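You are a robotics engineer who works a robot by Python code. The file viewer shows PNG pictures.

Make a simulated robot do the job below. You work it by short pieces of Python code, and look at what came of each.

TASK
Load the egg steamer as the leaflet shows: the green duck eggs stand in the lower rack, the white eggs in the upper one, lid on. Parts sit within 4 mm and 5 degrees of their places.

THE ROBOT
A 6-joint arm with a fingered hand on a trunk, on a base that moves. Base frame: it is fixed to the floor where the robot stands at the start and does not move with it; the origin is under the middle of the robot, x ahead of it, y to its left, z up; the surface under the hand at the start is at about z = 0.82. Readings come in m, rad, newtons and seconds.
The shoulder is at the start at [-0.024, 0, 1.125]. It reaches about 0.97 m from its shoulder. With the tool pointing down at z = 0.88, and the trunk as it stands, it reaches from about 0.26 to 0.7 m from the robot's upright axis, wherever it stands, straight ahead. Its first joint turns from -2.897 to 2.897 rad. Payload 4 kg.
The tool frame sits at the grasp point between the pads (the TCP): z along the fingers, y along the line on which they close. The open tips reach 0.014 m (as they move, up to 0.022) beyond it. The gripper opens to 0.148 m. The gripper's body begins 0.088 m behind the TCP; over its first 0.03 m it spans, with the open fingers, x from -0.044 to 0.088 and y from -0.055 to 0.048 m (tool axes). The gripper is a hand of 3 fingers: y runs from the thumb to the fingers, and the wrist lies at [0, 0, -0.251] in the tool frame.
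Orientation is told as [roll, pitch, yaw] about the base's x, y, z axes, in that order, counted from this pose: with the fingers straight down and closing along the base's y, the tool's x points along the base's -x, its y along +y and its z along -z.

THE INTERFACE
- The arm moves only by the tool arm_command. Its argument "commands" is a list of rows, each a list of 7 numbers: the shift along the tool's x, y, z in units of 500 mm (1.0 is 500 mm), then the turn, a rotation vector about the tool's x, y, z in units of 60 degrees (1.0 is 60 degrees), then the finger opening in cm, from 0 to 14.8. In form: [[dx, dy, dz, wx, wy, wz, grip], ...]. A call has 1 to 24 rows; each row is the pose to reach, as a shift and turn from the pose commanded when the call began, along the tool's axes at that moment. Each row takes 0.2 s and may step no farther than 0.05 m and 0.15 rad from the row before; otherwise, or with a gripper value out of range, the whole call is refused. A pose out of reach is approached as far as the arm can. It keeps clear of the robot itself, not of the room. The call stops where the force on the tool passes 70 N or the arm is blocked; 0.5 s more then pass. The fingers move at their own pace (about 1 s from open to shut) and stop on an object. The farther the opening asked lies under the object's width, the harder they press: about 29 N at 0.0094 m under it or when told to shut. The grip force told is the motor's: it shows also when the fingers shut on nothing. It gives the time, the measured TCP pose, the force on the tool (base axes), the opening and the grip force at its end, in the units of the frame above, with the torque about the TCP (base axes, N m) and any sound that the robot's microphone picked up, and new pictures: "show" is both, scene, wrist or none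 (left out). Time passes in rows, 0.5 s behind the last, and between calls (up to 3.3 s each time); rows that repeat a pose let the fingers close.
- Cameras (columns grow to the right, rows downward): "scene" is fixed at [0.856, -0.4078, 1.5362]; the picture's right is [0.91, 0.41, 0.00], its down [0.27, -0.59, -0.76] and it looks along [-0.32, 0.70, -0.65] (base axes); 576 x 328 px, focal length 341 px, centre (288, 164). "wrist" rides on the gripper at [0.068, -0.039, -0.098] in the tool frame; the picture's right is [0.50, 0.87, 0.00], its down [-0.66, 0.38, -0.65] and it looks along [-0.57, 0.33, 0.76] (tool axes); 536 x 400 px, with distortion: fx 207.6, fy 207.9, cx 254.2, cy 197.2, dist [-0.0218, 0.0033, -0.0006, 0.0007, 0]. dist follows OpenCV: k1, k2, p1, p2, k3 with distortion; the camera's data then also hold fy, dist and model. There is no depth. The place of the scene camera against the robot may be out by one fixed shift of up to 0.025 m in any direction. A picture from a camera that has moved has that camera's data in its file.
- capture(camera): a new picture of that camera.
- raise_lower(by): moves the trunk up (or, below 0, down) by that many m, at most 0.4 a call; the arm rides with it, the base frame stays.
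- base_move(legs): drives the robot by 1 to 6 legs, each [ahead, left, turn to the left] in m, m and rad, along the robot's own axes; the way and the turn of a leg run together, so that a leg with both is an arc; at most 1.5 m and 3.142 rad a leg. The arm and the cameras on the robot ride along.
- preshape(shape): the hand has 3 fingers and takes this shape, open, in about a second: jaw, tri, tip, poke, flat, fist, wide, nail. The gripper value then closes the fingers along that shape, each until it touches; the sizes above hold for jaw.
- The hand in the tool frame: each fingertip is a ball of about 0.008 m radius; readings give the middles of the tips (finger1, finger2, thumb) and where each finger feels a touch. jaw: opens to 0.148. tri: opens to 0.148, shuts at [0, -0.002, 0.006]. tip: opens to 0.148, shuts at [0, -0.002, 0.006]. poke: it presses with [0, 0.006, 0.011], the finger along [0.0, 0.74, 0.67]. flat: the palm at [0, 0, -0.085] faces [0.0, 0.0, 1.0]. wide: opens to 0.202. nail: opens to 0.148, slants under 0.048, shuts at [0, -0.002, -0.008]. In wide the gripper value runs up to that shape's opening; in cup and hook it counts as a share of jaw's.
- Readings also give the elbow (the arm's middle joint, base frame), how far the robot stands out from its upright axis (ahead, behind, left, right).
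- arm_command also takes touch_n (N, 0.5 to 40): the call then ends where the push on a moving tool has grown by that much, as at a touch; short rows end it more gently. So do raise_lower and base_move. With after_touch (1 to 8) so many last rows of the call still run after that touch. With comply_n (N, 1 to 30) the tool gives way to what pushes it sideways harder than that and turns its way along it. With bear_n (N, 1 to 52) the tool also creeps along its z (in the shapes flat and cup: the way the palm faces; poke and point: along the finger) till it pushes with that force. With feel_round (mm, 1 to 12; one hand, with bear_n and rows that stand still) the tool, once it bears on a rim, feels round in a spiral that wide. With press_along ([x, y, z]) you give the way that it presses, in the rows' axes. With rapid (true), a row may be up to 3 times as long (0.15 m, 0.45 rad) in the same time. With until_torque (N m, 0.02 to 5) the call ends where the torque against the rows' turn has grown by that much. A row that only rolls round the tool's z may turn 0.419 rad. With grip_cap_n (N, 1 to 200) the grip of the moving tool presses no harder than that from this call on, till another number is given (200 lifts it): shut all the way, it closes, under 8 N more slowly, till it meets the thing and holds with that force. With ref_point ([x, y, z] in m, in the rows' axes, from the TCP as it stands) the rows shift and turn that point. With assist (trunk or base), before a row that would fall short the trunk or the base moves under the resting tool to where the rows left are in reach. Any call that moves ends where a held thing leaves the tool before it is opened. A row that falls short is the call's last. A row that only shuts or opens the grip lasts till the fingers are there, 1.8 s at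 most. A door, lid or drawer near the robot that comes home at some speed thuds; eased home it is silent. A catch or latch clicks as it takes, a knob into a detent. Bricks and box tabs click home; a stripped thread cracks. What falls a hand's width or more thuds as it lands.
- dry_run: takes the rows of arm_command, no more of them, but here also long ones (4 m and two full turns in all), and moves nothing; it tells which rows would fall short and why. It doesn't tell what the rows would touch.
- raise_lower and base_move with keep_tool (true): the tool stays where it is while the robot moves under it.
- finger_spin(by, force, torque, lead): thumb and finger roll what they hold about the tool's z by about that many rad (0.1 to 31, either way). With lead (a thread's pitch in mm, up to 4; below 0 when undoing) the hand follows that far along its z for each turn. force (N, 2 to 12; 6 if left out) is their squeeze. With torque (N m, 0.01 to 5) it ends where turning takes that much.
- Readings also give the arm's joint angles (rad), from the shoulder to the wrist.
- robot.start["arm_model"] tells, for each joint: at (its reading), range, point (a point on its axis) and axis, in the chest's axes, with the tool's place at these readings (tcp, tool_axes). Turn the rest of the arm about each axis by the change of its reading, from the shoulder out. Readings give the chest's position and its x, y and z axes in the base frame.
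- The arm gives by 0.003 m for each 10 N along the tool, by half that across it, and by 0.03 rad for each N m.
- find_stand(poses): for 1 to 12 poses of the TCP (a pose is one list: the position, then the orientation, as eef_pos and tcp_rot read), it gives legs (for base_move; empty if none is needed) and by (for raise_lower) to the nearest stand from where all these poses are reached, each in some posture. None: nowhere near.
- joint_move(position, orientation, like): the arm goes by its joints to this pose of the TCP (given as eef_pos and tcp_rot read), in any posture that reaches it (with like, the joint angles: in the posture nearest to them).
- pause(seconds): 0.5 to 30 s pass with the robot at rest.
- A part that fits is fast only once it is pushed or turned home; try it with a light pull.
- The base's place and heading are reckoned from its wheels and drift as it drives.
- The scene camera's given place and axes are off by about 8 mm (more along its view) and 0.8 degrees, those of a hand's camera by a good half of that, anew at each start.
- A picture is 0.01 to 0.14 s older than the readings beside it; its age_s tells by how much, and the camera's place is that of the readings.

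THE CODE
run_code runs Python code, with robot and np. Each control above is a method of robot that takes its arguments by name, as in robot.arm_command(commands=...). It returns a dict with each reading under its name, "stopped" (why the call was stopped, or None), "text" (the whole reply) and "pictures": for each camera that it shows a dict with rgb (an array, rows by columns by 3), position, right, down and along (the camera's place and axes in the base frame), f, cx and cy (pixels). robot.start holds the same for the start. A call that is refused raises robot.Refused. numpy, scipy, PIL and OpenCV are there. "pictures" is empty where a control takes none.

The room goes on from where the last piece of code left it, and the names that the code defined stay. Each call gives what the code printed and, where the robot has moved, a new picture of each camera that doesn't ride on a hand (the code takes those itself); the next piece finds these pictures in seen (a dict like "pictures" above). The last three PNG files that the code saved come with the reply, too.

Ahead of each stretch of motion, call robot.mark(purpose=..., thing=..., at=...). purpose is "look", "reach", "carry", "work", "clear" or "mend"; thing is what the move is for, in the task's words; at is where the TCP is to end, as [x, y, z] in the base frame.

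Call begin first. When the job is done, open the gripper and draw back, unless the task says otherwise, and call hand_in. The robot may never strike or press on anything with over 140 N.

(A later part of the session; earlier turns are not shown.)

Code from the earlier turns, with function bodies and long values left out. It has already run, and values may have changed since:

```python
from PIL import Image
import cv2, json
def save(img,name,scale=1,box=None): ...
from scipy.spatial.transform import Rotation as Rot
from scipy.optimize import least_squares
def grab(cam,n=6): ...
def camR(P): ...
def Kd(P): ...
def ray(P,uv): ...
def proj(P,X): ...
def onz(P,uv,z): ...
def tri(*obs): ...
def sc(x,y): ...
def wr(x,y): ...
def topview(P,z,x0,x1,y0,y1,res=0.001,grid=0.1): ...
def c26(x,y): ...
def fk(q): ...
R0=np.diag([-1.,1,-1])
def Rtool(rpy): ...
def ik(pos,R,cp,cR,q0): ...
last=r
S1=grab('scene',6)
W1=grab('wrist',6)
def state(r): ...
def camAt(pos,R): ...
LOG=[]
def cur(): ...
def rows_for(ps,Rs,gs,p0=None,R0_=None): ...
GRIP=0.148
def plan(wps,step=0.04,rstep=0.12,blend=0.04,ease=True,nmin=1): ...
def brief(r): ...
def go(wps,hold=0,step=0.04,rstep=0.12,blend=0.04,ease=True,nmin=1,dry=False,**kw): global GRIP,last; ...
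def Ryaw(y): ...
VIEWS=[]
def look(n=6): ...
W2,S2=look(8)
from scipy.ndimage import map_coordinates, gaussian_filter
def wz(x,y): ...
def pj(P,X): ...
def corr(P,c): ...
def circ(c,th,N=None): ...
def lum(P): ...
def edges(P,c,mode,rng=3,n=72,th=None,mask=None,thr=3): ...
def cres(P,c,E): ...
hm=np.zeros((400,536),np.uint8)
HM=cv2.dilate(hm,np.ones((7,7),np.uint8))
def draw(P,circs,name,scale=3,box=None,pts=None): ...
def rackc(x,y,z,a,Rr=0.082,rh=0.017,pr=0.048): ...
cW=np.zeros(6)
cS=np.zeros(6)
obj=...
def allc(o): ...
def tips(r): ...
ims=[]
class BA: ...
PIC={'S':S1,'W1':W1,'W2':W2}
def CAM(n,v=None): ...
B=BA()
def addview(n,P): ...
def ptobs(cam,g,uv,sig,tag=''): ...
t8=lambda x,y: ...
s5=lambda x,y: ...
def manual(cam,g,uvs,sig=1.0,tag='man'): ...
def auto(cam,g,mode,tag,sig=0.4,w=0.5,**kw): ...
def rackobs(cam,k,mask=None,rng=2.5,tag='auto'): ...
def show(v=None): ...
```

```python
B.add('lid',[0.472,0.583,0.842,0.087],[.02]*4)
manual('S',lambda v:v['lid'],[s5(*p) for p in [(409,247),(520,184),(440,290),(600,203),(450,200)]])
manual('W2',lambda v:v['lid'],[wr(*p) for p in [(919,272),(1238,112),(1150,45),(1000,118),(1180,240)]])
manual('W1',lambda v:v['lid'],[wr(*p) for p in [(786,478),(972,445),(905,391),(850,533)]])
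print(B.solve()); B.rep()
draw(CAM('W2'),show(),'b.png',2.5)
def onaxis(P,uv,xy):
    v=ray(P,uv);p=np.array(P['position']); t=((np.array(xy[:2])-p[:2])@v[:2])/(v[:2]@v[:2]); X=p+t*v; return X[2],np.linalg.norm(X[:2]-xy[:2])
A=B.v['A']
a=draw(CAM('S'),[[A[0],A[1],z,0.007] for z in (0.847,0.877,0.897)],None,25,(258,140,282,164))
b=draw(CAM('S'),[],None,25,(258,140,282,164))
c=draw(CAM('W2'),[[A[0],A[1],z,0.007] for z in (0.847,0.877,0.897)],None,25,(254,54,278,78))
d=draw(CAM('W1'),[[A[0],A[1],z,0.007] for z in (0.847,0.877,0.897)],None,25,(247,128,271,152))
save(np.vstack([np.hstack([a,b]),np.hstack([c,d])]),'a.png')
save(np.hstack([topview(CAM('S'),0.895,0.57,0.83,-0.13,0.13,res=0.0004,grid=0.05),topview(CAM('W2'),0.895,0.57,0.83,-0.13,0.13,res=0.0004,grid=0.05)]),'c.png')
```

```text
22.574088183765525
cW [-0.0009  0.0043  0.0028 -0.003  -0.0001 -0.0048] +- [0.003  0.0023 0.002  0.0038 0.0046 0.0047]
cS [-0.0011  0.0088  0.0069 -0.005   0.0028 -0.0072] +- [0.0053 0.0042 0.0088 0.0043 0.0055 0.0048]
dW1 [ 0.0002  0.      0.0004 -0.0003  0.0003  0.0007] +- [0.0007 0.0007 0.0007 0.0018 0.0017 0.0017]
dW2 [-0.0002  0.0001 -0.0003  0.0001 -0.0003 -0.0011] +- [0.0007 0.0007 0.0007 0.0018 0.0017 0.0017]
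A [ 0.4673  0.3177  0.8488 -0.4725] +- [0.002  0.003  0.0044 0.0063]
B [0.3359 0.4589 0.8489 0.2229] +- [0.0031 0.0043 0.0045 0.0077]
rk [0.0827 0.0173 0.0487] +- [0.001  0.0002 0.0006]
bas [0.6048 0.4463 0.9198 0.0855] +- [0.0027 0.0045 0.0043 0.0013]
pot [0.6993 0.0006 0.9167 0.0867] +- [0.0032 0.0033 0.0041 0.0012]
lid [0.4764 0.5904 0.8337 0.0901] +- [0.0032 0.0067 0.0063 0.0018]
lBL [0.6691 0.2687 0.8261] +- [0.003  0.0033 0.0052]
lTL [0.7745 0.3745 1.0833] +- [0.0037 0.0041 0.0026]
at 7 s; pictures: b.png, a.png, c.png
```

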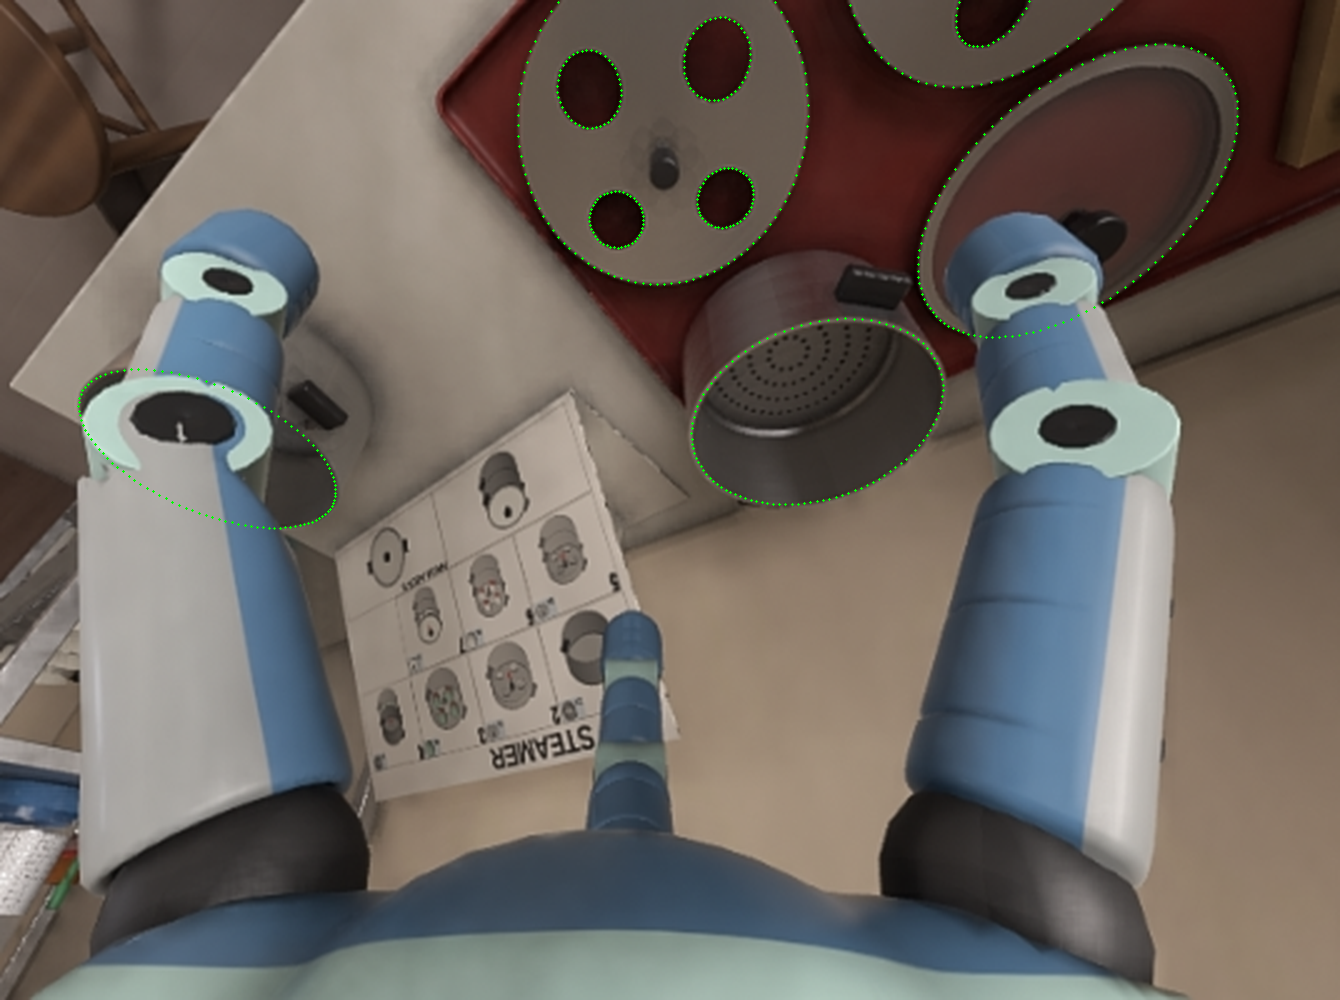

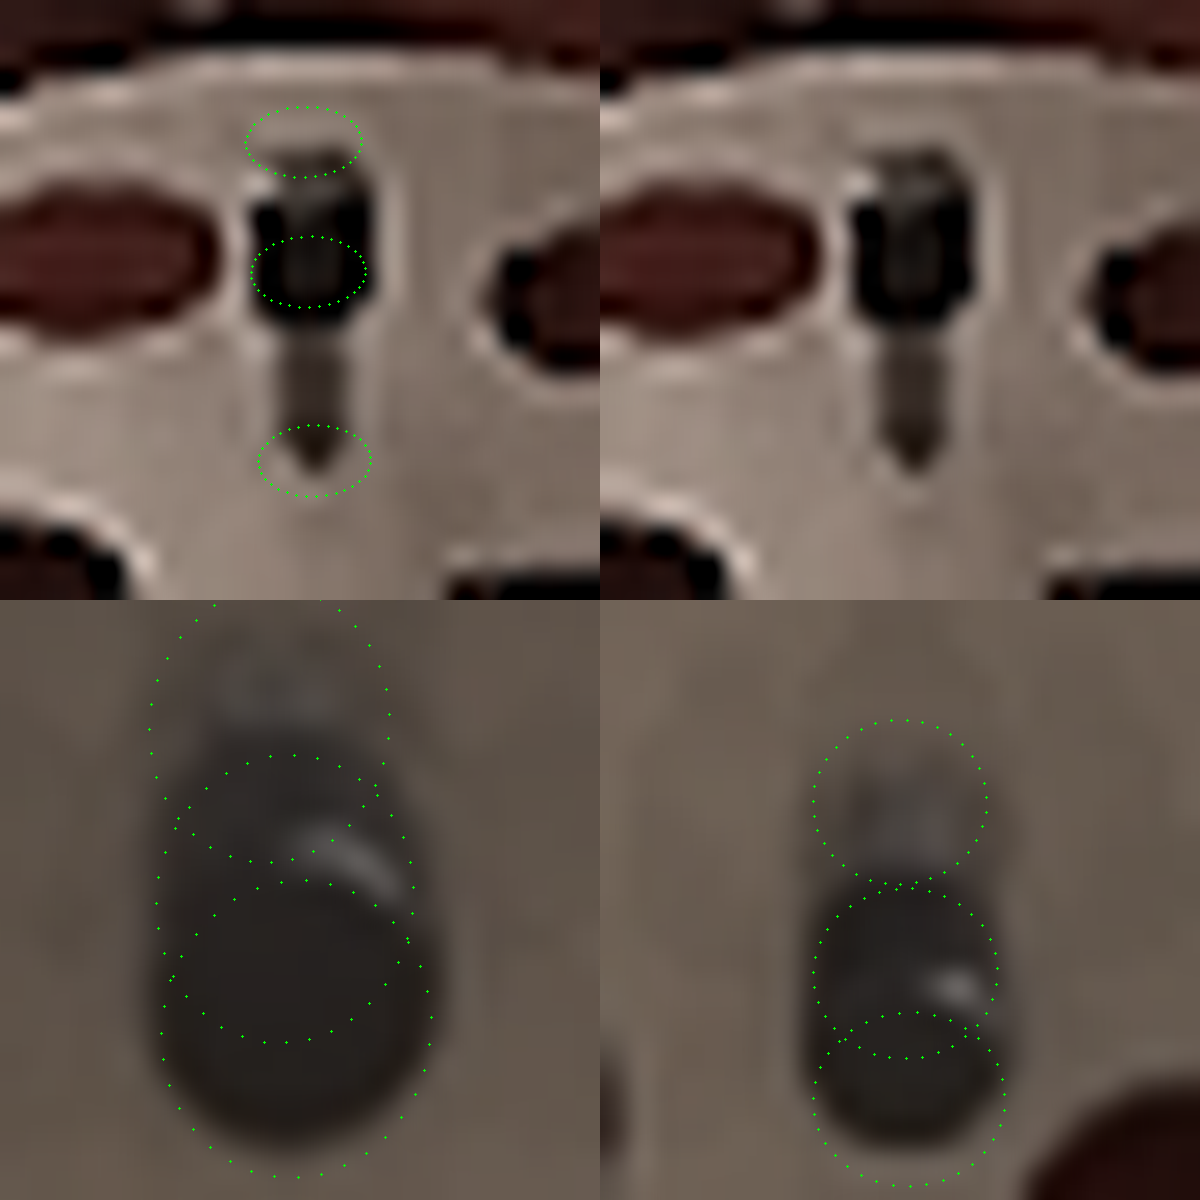

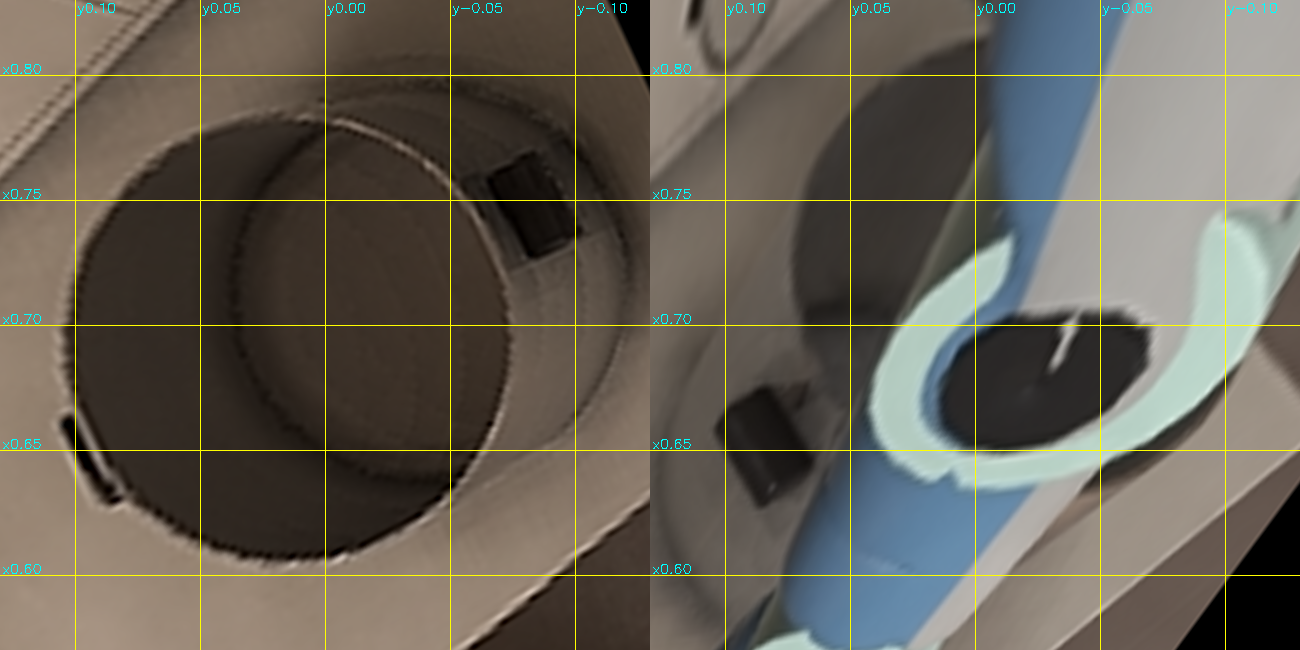

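```python
A=B.v['A']
robot.mark(purpose='reach',thing='lower rack',at=[float(A[0]),float(A[1]),0.887])
go([((A[0],A[1],1.0),Ryaw(-0.85),0.08),((A[0],A[1],0.935),Ryaw(-0.95),0.055)])
W3,S3=look(6); addview('W3',W3); addview('S3',S3); print(last['fingertips'])
draw(CAM('W3'),show(),'a.png',2.5,pts=pj(CAM('W3'),tips(last)))
draw(CAM('S3'),show(),'b.png',8,(220,70,340,190),pts=pj(CAM('S3'),tips(last)))
```

```text
t 9.2 pos [0.4692, 0.319, 0.9314] rot [0.004, -0.009, -0.949] F [-0.7, 0.0, 0.7] T [-0.02, 0.01, 0.0] open 0.0597 gf 13.2 stopped None
    joints allow a turn about the tool's z of: [3.142, -2.793]
[[0.0319, 0.0178, 0.0065], [-0.0321, 0.018, 0.0058], [-0.0005, -0.0405, 0.0057]]
at 9 s; pictures: scene, a.png, b.png
```

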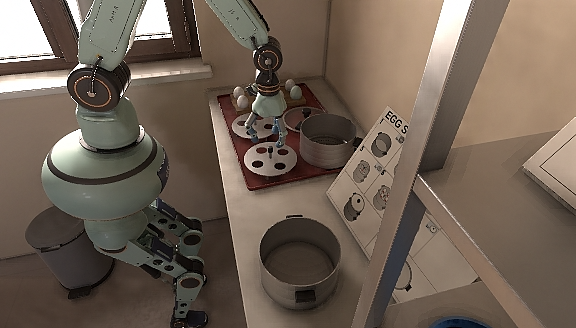

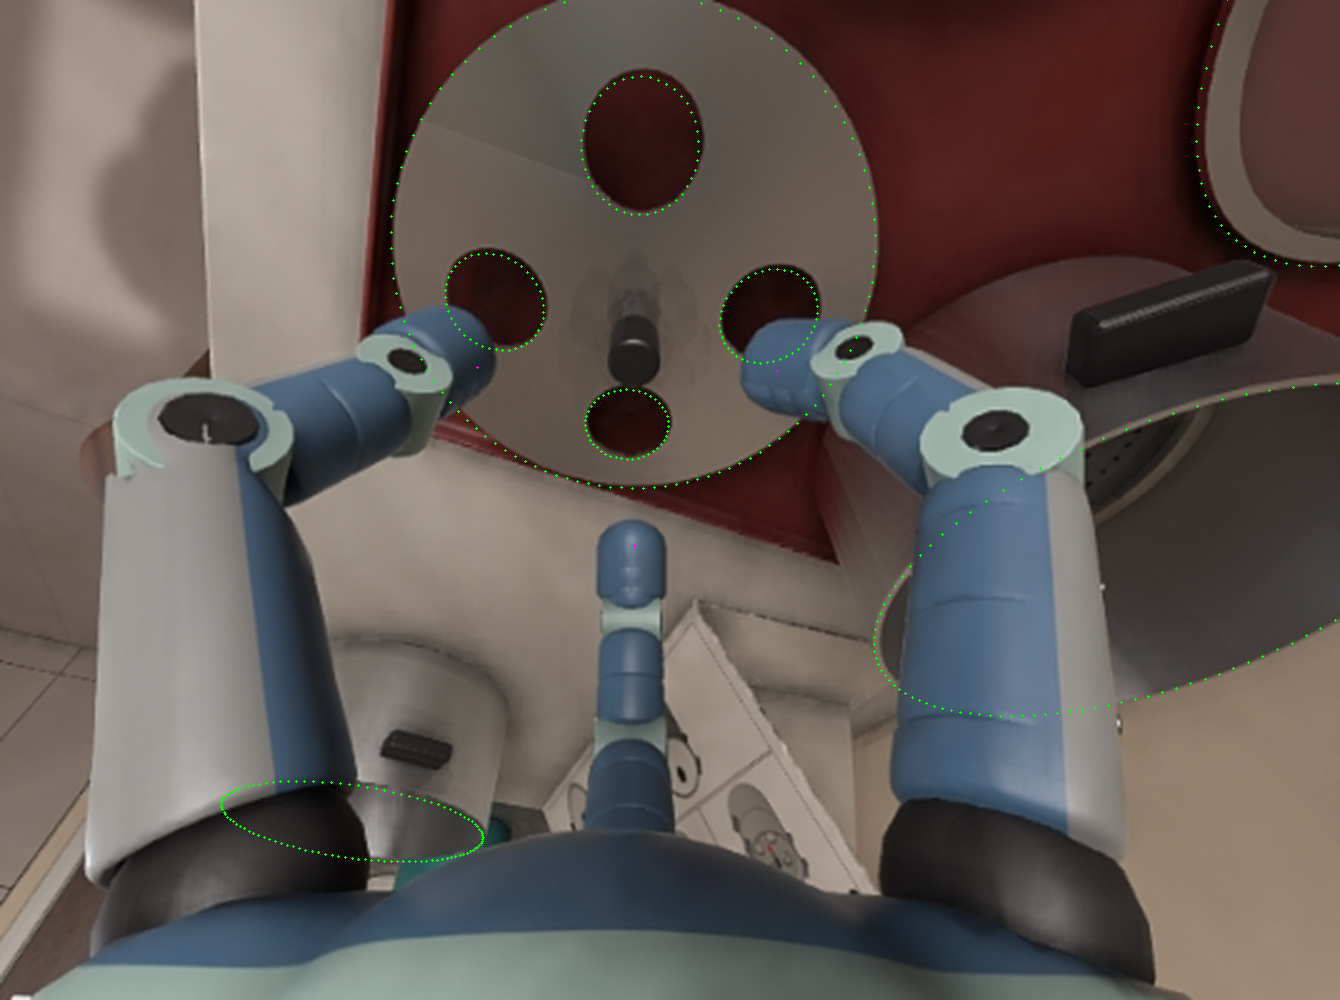

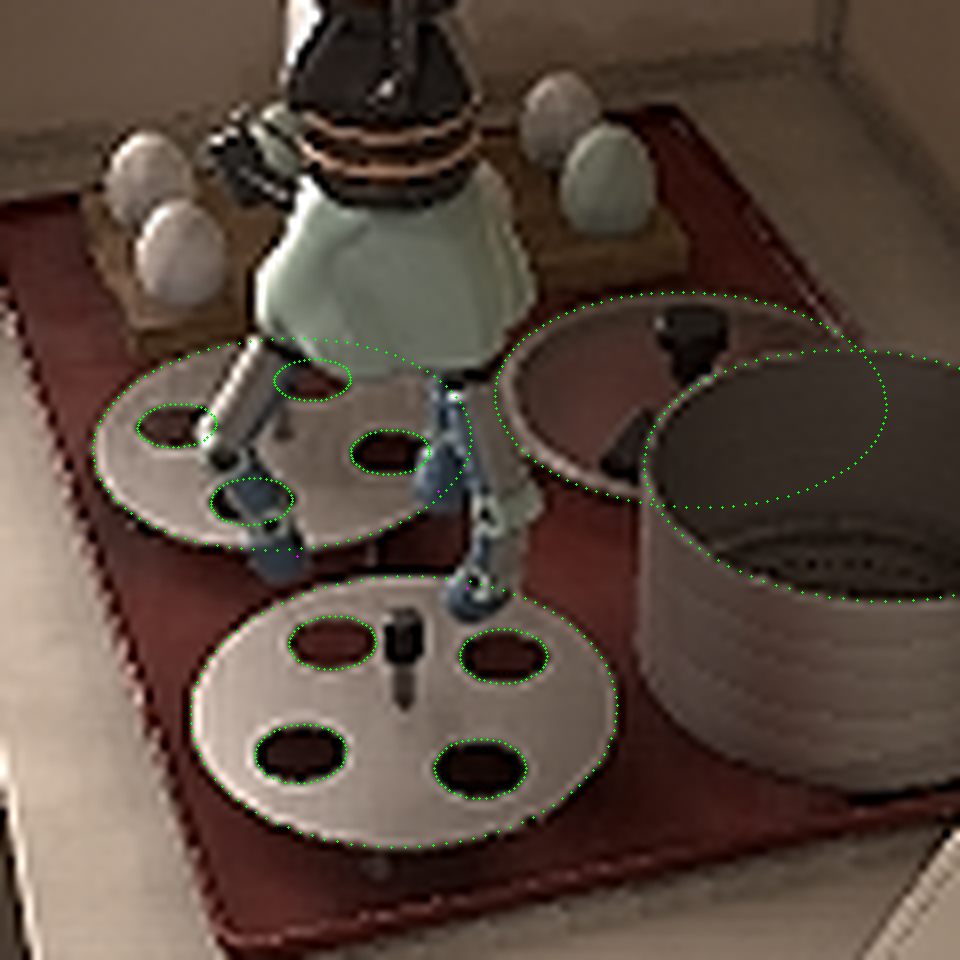

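```python
camT0=np.array([0.0684,-0.0395,-0.0972]); 
def toolFromCam(P):
    M=camR(P); U,_,Vt=np.linalg.svd(M); M=U@Vt
    U,_,Vt=np.linalg.svd(camRt0); R=M@(U@Vt).T
    return np.array(P['position'])-R@camT0,R
camRt0=np.array([[0.5,-0.6555,-0.5657],[0.866,0.3785,0.3266],[0,-0.6535,0.7570]])
for Wn,Sn,rr in VIEWS:
    p,R=state(rr); print(R.T@(np.array(Wn['position'])-p),Rot.from_matrix((R@camRt0).T@camR(Wn)).as_rotvec())
    p2,R2=toolFromCam(Wn); print('   ',p,p2)
def handmask(P):
    a=np.asarray(P['rgb'],float); m=(a[...,2]>a[...,0]+8)|((a[...,1]>a[...,0]+15)&(a[...,1]>150))
    return cv2.dilate(m.astype(np.uint8),np.ones((9,9),np.uint8))
rackobs('W3','A',handmask(W3),rng=4)
manual('W3',lambda v:v['bas'],[wr(*p) for p in [(878,635),(1150,421),(1300,386),(1200,678),(1300,641),(900,578)]],sig=1.0)
manual('W3',lambda v:v['pot'],[wr(*p) for p in [(484,835),(430,797),(380,786),(420,862)]],sig=1.0)
manual('W3',lambda v:v['lid'],[wr(*p) for p in [(1203,130),(1222,30),(1235,232),(1310,264)]],sig=1.0)
ptobs('W3',lambda v:v['lBL'],wr(695,602),0.7)
print(B.solve()); B.rep()
draw(CAM('W3'),show(),'a.png',2.5)
```

```text
[ 0.069  -0.0412 -0.0966] [-0.0008  0.0016  0.0003]
    [0.3778 0.2596 1.1455] [0.3771 0.2581 1.145 ]
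[ 0.0672 -0.0378 -0.0966] [ 0.0004 -0.0013  0.0002]
    [0.4582 0.3033 1.11  ] [0.46   0.3043 1.1096]
[ 0.0688 -0.0384 -0.0983] [ 0.0011 -0.0013 -0.0019]
    [0.4692 0.319  0.9314] [0.4697 0.3198 0.9324]
29.970838128846864
cW [-0.0002  0.0047  0.003  -0.0028  0.0007 -0.0041] +- [0.0017 0.0019 0.0014 0.0027 0.0041 0.0044]
cS [-0.0011  0.0105  0.0056 -0.0034  0.0036 -0.0081] +- [0.0051 0.0036 0.0049 0.0039 0.0053 0.0045]
dW1 [ 0.0002  0.      0.0004 -0.0004  0.0004  0.0009] +- [0.0007 0.0007 0.0007 0.0017 0.0016 0.0016]
dW2 [-0.      0.     -0.0004  0.0005  0.     -0.0006] +- [0.0006 0.0007 0.0006 0.0016 0.0016 0.0016]
A [ 0.4675  0.3191  0.8478 -0.4724] +- [0.0013 0.0016 0.0024 0.0058]
B [0.3356 0.4608 0.8481 0.2238] +- [0.0018 0.0022 0.0026 0.0077]
rk [0.083  0.0175 0.0489] +- [0.0004 0.0001 0.0003]
bas [0.6052 0.4474 0.9201 0.0855] +- [0.0022 0.0023 0.0025 0.0008]
pot [0.7002 0.0012 0.9153 0.087 ] +- [0.0024 0.0022 0.0024 0.0007]
lid [0.4764 0.5915 0.8347 0.0901] +- [0.0025 0.0042 0.0042 0.0012]
lBL [0.6697 0.2706 0.8232] +- [0.0023 0.002  0.0031]
lTL [0.7754 0.3757 1.0831] +- [0.0026 0.0027 0.0021]
dW3 [-0.0002  0.0001  0.0001 -0.0004 -0.0003 -0.0006] +- [0.0007 0.0008 0.0007 0.0018 0.0017 0.0017]
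at 9 s; pictures: a.png
```

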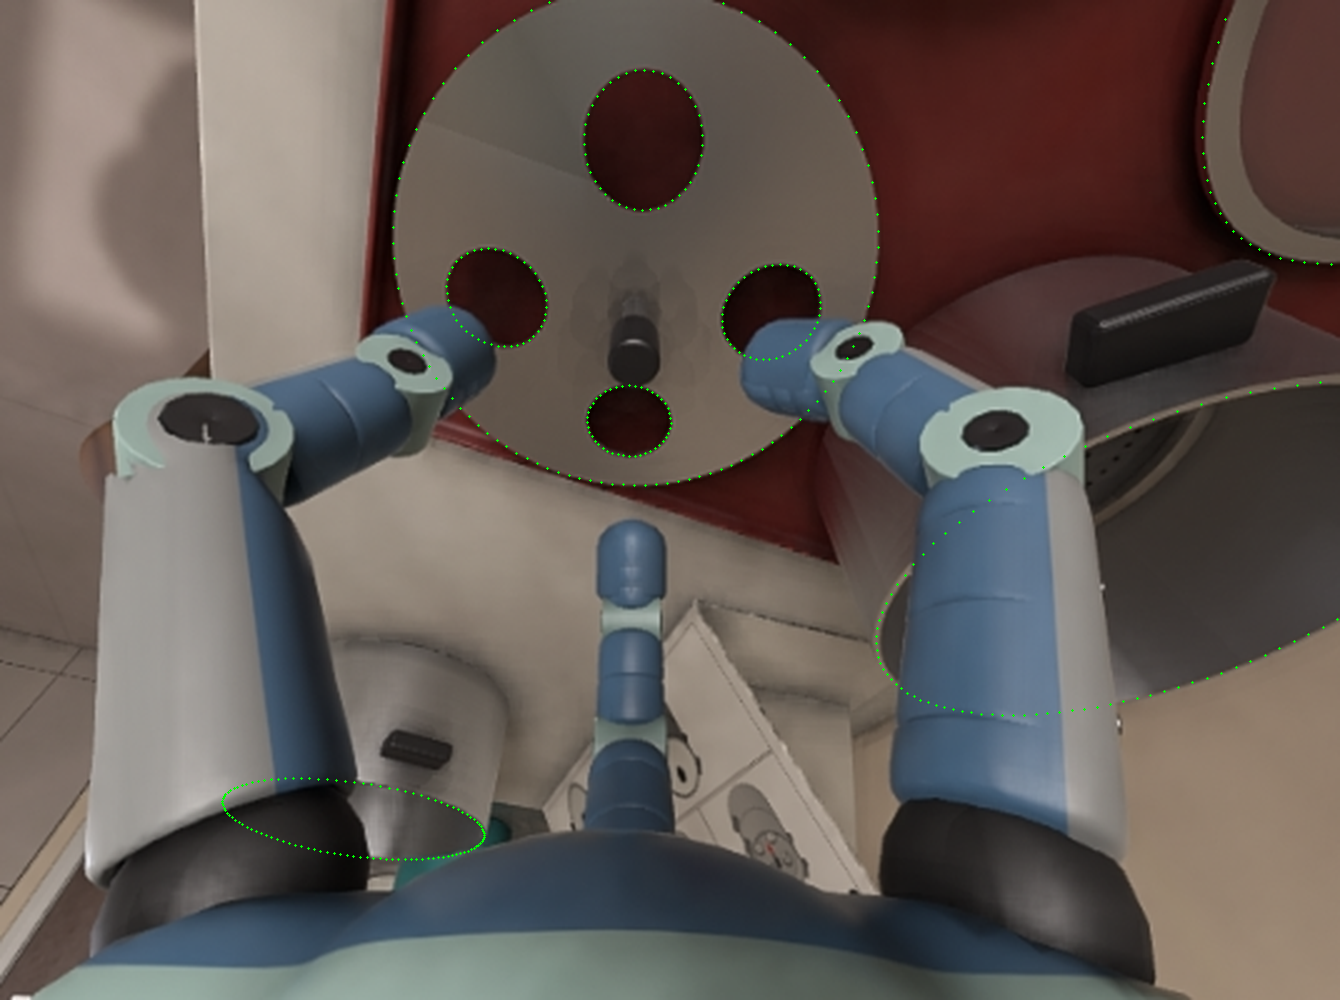

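```python
def camTool(v=None):
    v=v or B.v
    P=dict(W1); P['position']=camT0; U,_,Vt=np.linalg.svd(camRt0); P['right'],P['down'],P['along']=(U@Vt).T; return corr(P,v['cW'])
CT=camTool(); print(CT['position'])
def fingerpt(uv,ang,off):
    e=np.array([np.cos(ang),np.sin(ang),0]); n=np.array([-e[1],e[0],0]); p=np.array(CT['position'])
    if n@p<0: n=-n
    v=ray(CT,uv); X=p+v*((off-n@p)/(n@v)); return round(X@e,4),round(X[2],4)
for off in (0.009,0.012):
    print('off',off)
    for n,uv,a in [('thumb PIP open',(183,417),-90),('thumb DIP open',(227,281),-90),('thumb PIP 55',(205,418),-90),('thumb DIP 55',(408,361),-90),('thumb PIP outer 55',(113,425),-90),('thumb base',(225,850),-90),
               ('f1 PIP open',(1078,426),30),('f1 DIP open',(1031,286),30),('f1 PIP 55',(996,431),30),('f1 DIP 55',(854,347),30),('f1 PIP outer 55',(1083,425),30),('f1 base',(1000,830),30)]:
        print('  ',n,fingerpt(wr(*uv),np.radians(a),off))
# far finger widths
for n,l,r_,rad in [('tip',(597,560),(666,560),0.036),('PIP',(594,740),(666,740),0.055)]:
    e=np.array([np.cos(np.radians(150)),np.sin(np.radians(150)),0]); p=np.array(CT['position'])
    Xs=[p+ray(CT,wr(*u))*((rad-e@p)/(e@ray(CT,wr(*u)))) for u in (l,r_)]; print(n,np.linalg.norm(Xs[0]-Xs[1]),np.mean(Xs,0))
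```

```text
[ 0.0635 -0.037  -0.098 ]
off 0.009
   thumb PIP open (np.float64(0.0666), np.float64(-0.0474))
   thumb DIP open (np.float64(0.0778), np.float64(-0.018))
   thumb PIP 55 (np.float64(0.0649), np.float64(-0.0462))
   thumb DIP 55 (np.float64(0.0504), np.float64(-0.0172))
   thumb PIP outer 55 (np.float64(0.0706), np.float64(-0.052))
   thumb base (np.float64(0.041), np.float64(-0.0869))
   f1 PIP open (np.float64(0.0648), np.float64(-0.0472))
   f1 DIP open (np.float64(0.0759), np.float64(-0.0162))
   f1 PIP 55 (np.float64(0.0578), np.float64(-0.0431))
   f1 DIP 55 (np.float64(0.0499), np.float64(-0.0106))
   f1 PIP outer 55 (np.float64(0.0653), np.float64(-0.0473))
   f1 base (np.float64(0.0383), np.float64(-0.0849))
off 0.012
   thumb PIP open (np.float64(0.0649), np.float64(-0.0501))
   thumb DIP open (np.float64(0.0756), np.float64(-0.0224))
   thumb PIP 55 (np.float64(0.0634), np.float64(-0.0491))
   thumb DIP 55 (np.float64(0.0496), np.float64(-0.0216))
   thumb PIP outer 55 (np.float64(0.0687), np.float64(-0.0546))
   thumb base (np.float64(0.0408), np.float64(-0.0875))
   f1 PIP open (np.float64(0.0633), np.float64(-0.05))
   f1 DIP open (np.float64(0.0738), np.float64(-0.0206))
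   f1 PIP 55 (np.float64(0.0567), np.float64(-0.0461))
   f1 DIP 55 (np.float64(0.0492), np.float64(-0.0154))
   f1 PIP outer 55 (np.float64(0.0637), np.float64(-0.0501))
   f1 base (np.float64(0.0382), np.float64(-0.0856))
tip 0.01939259575561458 [-0.0319  0.0167 -0.    ]
PIP 0.01766490886585123 [-0.0484  0.0261 -0.0419]
at 9 s; pictures: none, as the robot has not moved
```

```python
def cur():
    P=robot.capture(camera='wrist')['pictures']['wrist']; return toolFromCam(P)
def rpy(R): return Rot.from_matrix(R@R0).as_euler('xyz')
def run(rows,grip,**kw):
    global last,GRIP
    assert len(rows)<=24,len(rows)
    last=robot.arm_command(commands=rows,**kw); GRIP=grip; LOG.append(last); brief(last); p,R=cur(); print('   cam-derived',p,rpy(R)); return last
def go(wps,hold=0,step=0.04,rstep=0.12,blend=0.04,ease=True,nmin=1,dry=False,then_grip=None,**kw):
    ps,Rs,gs=plan(wps,step,rstep,blend,ease,nmin)
    rows=rows_for(ps,Rs,gs); rows+= [rows[-1]]*hold; g=wps[-1][2]
    if then_grip is not None: rows.append(rows[-1][:6]+[then_grip*100]); g=then_grip
    if dry: print(len(rows),robot.dry_run(commands=rows[:24])['text']); return
    return run(rows,g,**kw)
A=B.v['A']; Rg=Ryaw(-0.95); pg=np.array([A[0],A[1],0.887])+Rg@np.array([0,0.001,0])
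go([(pg,Rg,0.036)],step=0.02,hold=1,then_grip=0.0,grip_cap_n=20)
print(last['fingertips'])
W4,S4=look(4); addview('W4',W4); addview('S4',S4)
draw(CAM('W4'),show(),'a.png',2.5,pts=pj(CAM('W4'),tips(last)))
draw(CAM('S4'),show(),'b.png',8,(220,70,340,190),pts=pj(CAM('S4'),tips(last)))
```

```text
t 11.8 pos [0.4678, 0.3185, 0.8888] rot [0.004, -0.001, -0.949] F [0.8, -0.9, 0.6] T [-0.01, -0.03, 0.0] open 0.0116 gf 13.7 stopped None
    mean force: [0.15, 0.28, 0.31]
    touch: [[0.0063, 0.0042, 0.0058], [-0.0076, 0.003, 0.0066], [-0.0001, -0.0078, 0.0062]]
    joints allow a turn about the tool's z of: [3.142, -2.793]
   cam-derived [0.4683 0.3183 0.8888] [ 0.0058 -0.0003 -0.9461]
[[0.0111, 0.0079, 0.0062], [-0.0108, 0.0059, 0.0061], [-0.0003, -0.0128, 0.0048]]
at 12 s; pictures: scene, a.png, b.png
```

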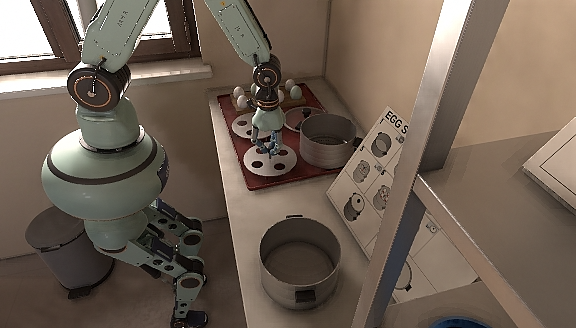

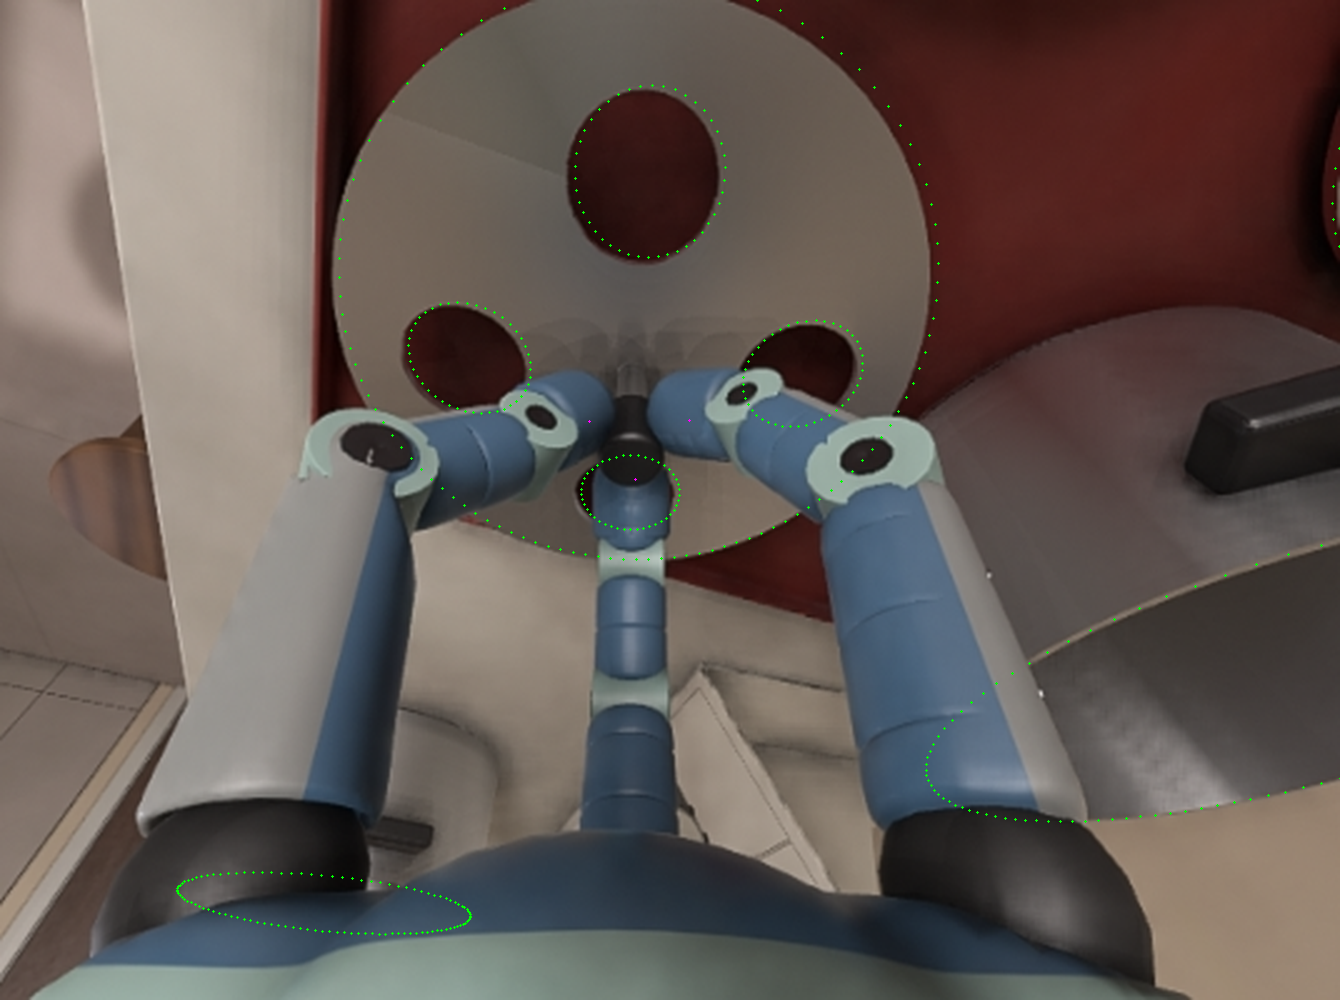

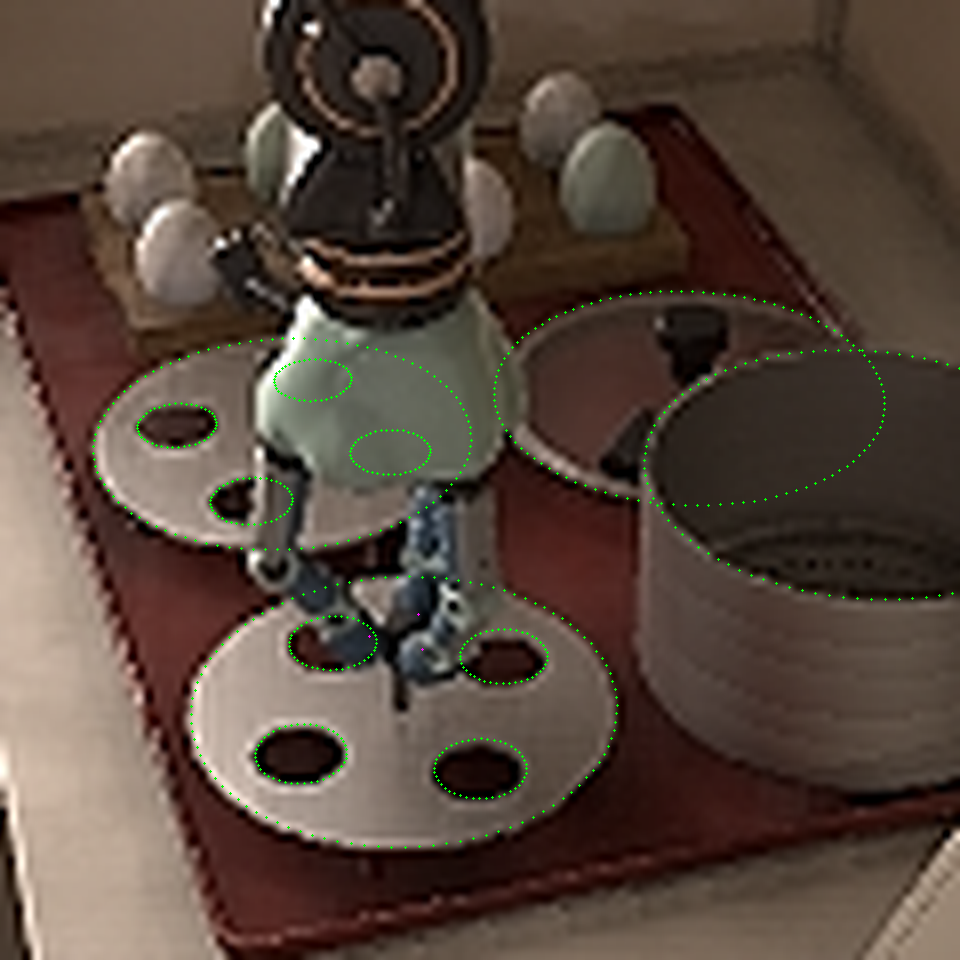

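```python
p4,R4=toolFromCam(W4)
kc=p4+R4@np.array([-0.0005,0,0.006])
B.add('A2',[kc[0],kc[1],0.848,-0.472,0,0],[0.0007,0.0007,0.01,0.1,0.01,0.01])
def rackt(a,rk):
    Rr=Rot.from_rotvec([a[4],a[5],0]).as_matrix(); cs=rackc(0,0,0,a[3],*rk)
    return [[*(Rr@np.array(c[:3])+a[:3]),c[3],a[4],a[5]] for c in cs]
def rackobs2(cam,g,mask=None,rng=2.5,tag='auto',n=60,**kw):
    for i in range(5):
        auto(cam,lambda v,i=i:g(v)[i],-1 if i==0 else 1,tag,n=n if i==0 else 20,mask=mask,rng=rng,thr=5,**kw)
rackobs2('W4',lambda v:rackt(v['A2'],v['rk']),handmask(W4),rng=5)
manual('W4',lambda v:v['bas'],[wr(*p) for p in [(1040,658),(1180,591),(1320,548),(1120,820),(1320,785)]],sig=1.0)
ptobs('W4',lambda v:v['lBL'],wr(703,664),0.7)
B.obs.append(dict(cam=None,f=lambda P,v:np.array([v['A2'][2]-v['A'][2]]),sig=0.0005,tag='samez'))
print(B.solve()); B.rep(['cW','cS','A','A2','rk','pot','bas'])
a2=B.v['A2']; rackInTool=R4.T@(a2[:3]-p4); print(rackInTool)
pot=B.v['pot']; HANG=np.radians(120)
yawT=rpy(R4)[2]+(HANG-np.pi-a2[3]); print(yawT)
Rt=Ryaw(yawT); off=Rt@rackInTool
ph=np.array([pot[0]-off[0],pot[1]-off[1],0.998])
robot.mark(purpose='carry',thing='lower rack',at=[float(ph[0]),float(ph[1]),0.888])
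go([((p4[0]-0.003,p4[1]-0.003,0.96),R4,0),((0.53,0.22,1.015),Ryaw(-1.1),0),((ph[0]-0.02,ph[1]+0.03,1.012),Rt,0),(ph,Rt,0)],step=0.035,blend=0.04)
W5,S5=look(6); addview('W5',W5); addview('S5',S5)
p5,R5=toolFromCam(W5); c5=p5+R5@rackInTool
rk5=rackc(*c5,a2[3]+rpy(R5)[2]-rpy(R4)[2],*B.v['rk'])
draw(CAM('W5'),rk5+[B.v['pot']],'a.png',2.5)
draw(CAM('S5'),rk5+[B.v['pot']],'b.png',8,(240,160,370,320))
```

```text
35.516256919631914
cW [ 0.0008  0.0046  0.0034 -0.0034  0.0002 -0.0039] +- [0.0011 0.0014 0.0013 0.0024 0.0039 0.0043]
cS [-0.0016  0.0104  0.0063 -0.0032  0.0047 -0.0088] +- [0.005  0.0035 0.0043 0.0038 0.0048 0.0044]
A [ 0.4678  0.32    0.8476 -0.4728] +- [0.0009 0.0009 0.0019 0.0057]
A2 [ 0.4685  0.3178  0.8477 -0.4763 -0.0029 -0.0015] +- [0.0006 0.0006 0.0019 0.0062 0.0053 0.0047]
rk [0.0829 0.0175 0.0489] +- [0.0003 0.0001 0.0002]
pot [0.7003 0.002  0.9152 0.087 ] +- [0.0022 0.002  0.002  0.0006]
bas [0.6054 0.4481 0.92   0.0855] +- [0.0019 0.0016 0.002  0.0007]
[-0.0006 -0.0004  0.041 ]
-1.5169240742493344
t 15.3 pos [0.6987, 0.0016, 0.9967] rot [-0.01, 0.002, -1.518] F [0.1, -0.2, -0.4] T [0.03, -0.03, 0.0] open 0.0122 gf 20.0 stopped None
    touch: [[0.0077, 0.0039, 0.0054], [-0.0061, 0.0037, 0.0045], [0.0002, -0.0081, 0.005]]
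    joints allow a turn about the tool's z of: [3.316, -2.618]
   cam-derived [ 0.6993 -0.0003  0.9963] [-0.01    0.002  -1.5155]
at 15 s; pictures: scene, a.png, b.png
```

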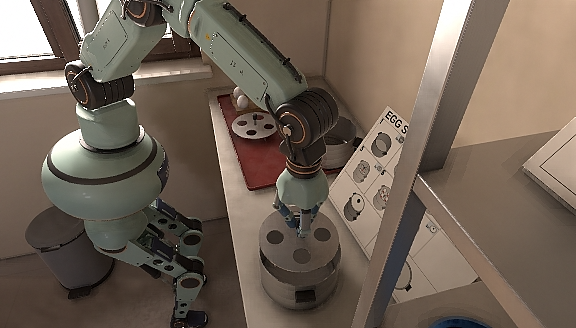

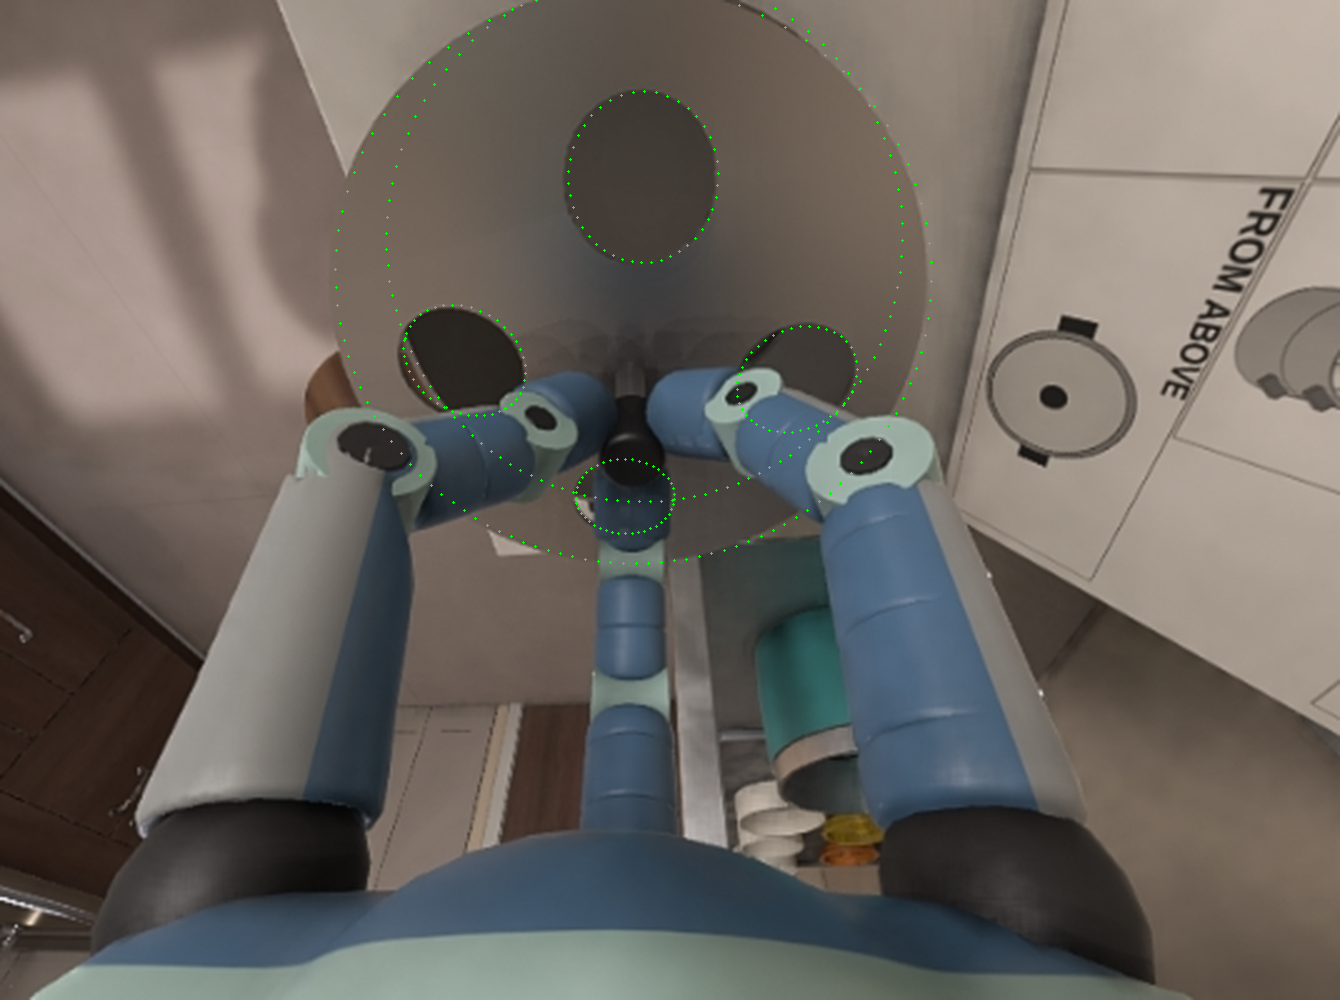

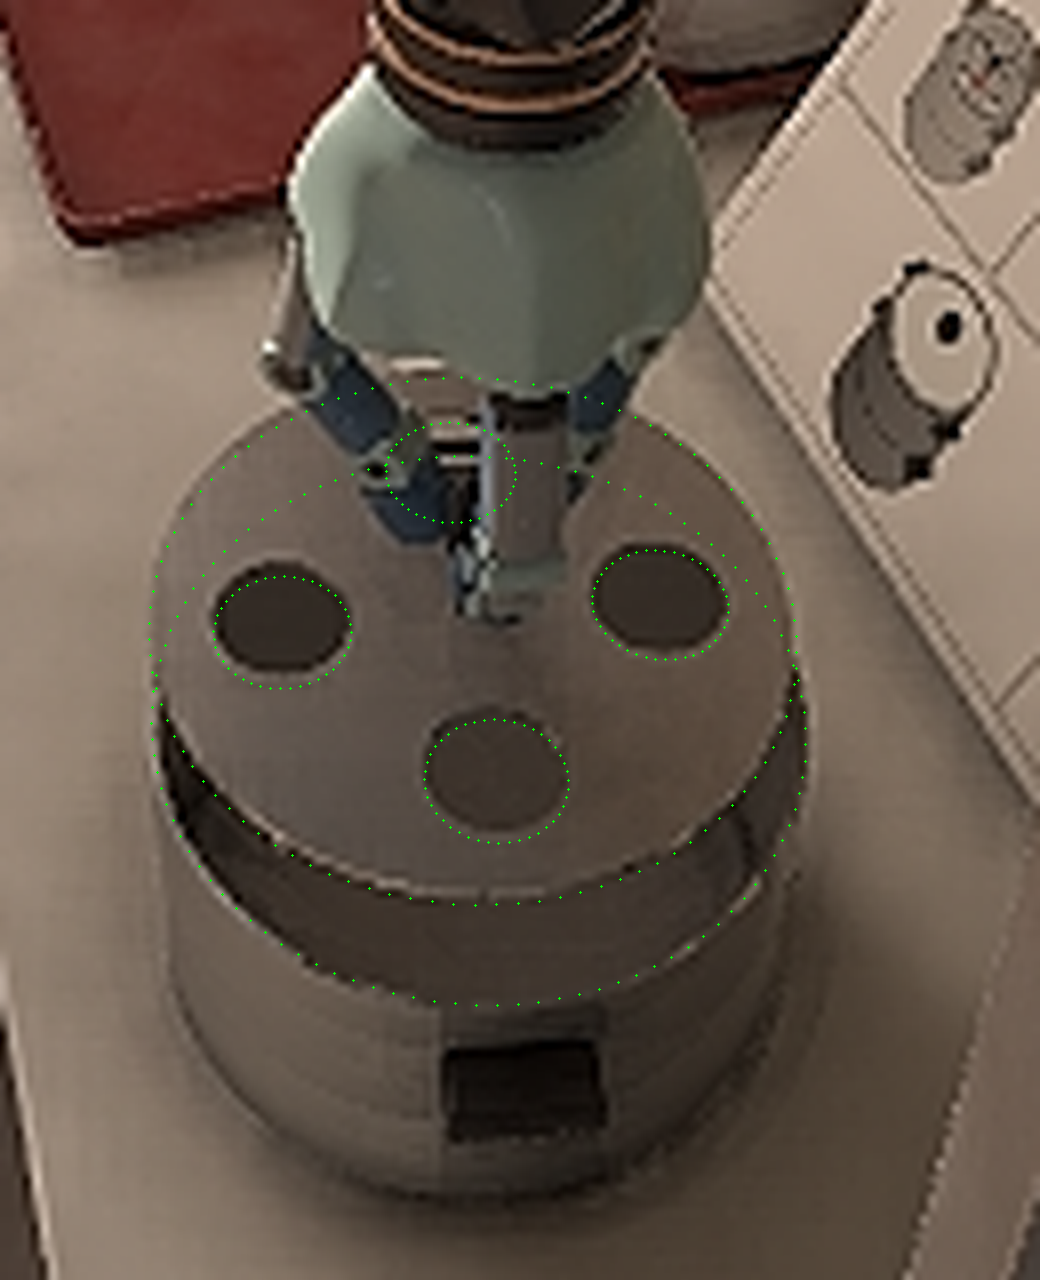

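```python
B.add('A3',[*c5,a2[3]+rpy(R5)[2]-rpy(R4)[2],-0.01,0],[0.0012,0.0012,0.002,0.1,0.03,0.03])
rackobs2('W5',lambda v:rackt(v['A3'],v['rk']),handmask(W5),rng=3,tag='A3w',)
g3=lambda v:rackt(v['A3'],v['rk'])
for i in range(1,5):
    c=g3(B.v)[i]; u=pj(CAM('S5'),np.array(c[:3]))
    if u[1]>228: auto('S5',lambda v,i=i:g3(v)[i],1,'A3s',n=20,rng=3,thr=4)
auto('S5',lambda v:g3(v)[0],-1,'A3s',th=np.radians(np.linspace(-140,20,30)),rng=2.5,thr=4)
B.obs=[o for o in B.obs if not (o['cam']=='S' and o['tag']=='man' and np.mean(o['E'][:,1])>200)]
auto('S',lambda v:v['pot'],2,'potS',th=np.radians(np.linspace(-150,30,40)),rng=2,thr=4)
auto('S',lambda v:[*v['pot'][:3],v['pot'][3]-0.0012],1,'potS',th=np.radians(np.linspace(40,200,40)),rng=2,thr=8)
manual('W5',lambda v:v['pot'],[wr(408,347),wr(417,370),wr(429,392)],sig=0.7)
print(B.solve()); B.rep(['cW','cS','A3','rk','pot','bas','dW5'])
for o in B.obs[-12:]: print(o['cam'],o['tag'],len(o['E']),np.round(np.std(o['f'](CAM(o['cam']),B.v)),2))
draw(CAM('W5'),g3(B.v)+[B.v['pot']],'a.png',5,(110,0,390,240))
draw(CAM('S5'),g3(B.v)+[B.v['pot']],'b.png',8,(240,190,370,320))
pot=B.v['pot']
draw(CAM('S'),[pot,[pot[0],pot[1],0.825,pot[3]-0.001],[pot[0],pot[1],0.821,pot[3]+0.001]],'c.png',10,(245,205,355,320))
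```

```text
52.19558645098549
cW [ 0.001   0.0045  0.0032 -0.0032 -0.001  -0.0028] +- [0.0008 0.0011 0.001  0.0023 0.0026 0.0026]
cS [-0.0011  0.0125  0.0037 -0.002   0.0045 -0.0072] +- [0.0024 0.0025 0.0026 0.0029 0.0027 0.0031]
A3 [ 0.698  -0.0005  0.956  -1.0428 -0.0061  0.027 ] +- [0.0008 0.0008 0.0012 0.0044 0.0085 0.0067]
rk [0.0832 0.0176 0.0491] +- [0.0003 0.0001 0.0002]
pot [0.7014 0.0001 0.9145 0.0875] +- [0.001  0.001  0.0014 0.0004]
bas [0.6062 0.4482 0.9195 0.0857] +- [0.0018 0.0014 0.0016 0.0007]
dW5 [ 0.0002 -0.0001 -0.      0.0003  0.0002  0.0004] +- [0.0007 0.0007 0.0007 0.0019 0.0019 0.002 ]
Traceback (most recent call last):
  File "code19", line 14, in <module>
    for o in B.obs[-12:]: print(o['cam'],o['tag'],len(o['E']),np.round(np.std(o['f'](CAM(o['cam']),B.v)),2))
                                                      ~^^^^^
KeyError: 'E'
at 15 s; pictures: none, as the robot has not moved
```

```python
for o in B.obs[-13:]:
    if 'E' in o: print(o['cam'],o['tag'],len(o['E']),np.round(np.std(o['f'](CAM(o['cam']),B.v)),2))
draw(CAM('W5'),g3(B.v)+[B.v['pot']],'a.png',5,(110,0,390,240))
draw(CAM('S5'),g3(B.v)+[B.v['pot']],'b.png',8,(240,190,370,320))
pot=B.v['pot']
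draw(CAM('S'),[pot,[pot[0],pot[1],0.825,pot[3]-0.001],[pot[0],pot[1],0.821,pot[3]+0.001]],'c.png',10,(245,205,355,320))
```

```text
W5 A3w 8 1.7
W5 A3w 10 0.19
W5 A3w 16 0.33
W5 A3w 13 0.17
S5 A3s 20 0.28
S5 A3s 20 0.09
S5 A3s 20 0.2
S5 A3s 29 0.55
S potS 40 0.4
S potS 35 0.19
W5 man 3 0.42
at 15 s; pictures: a.png, b.png, c.png
```

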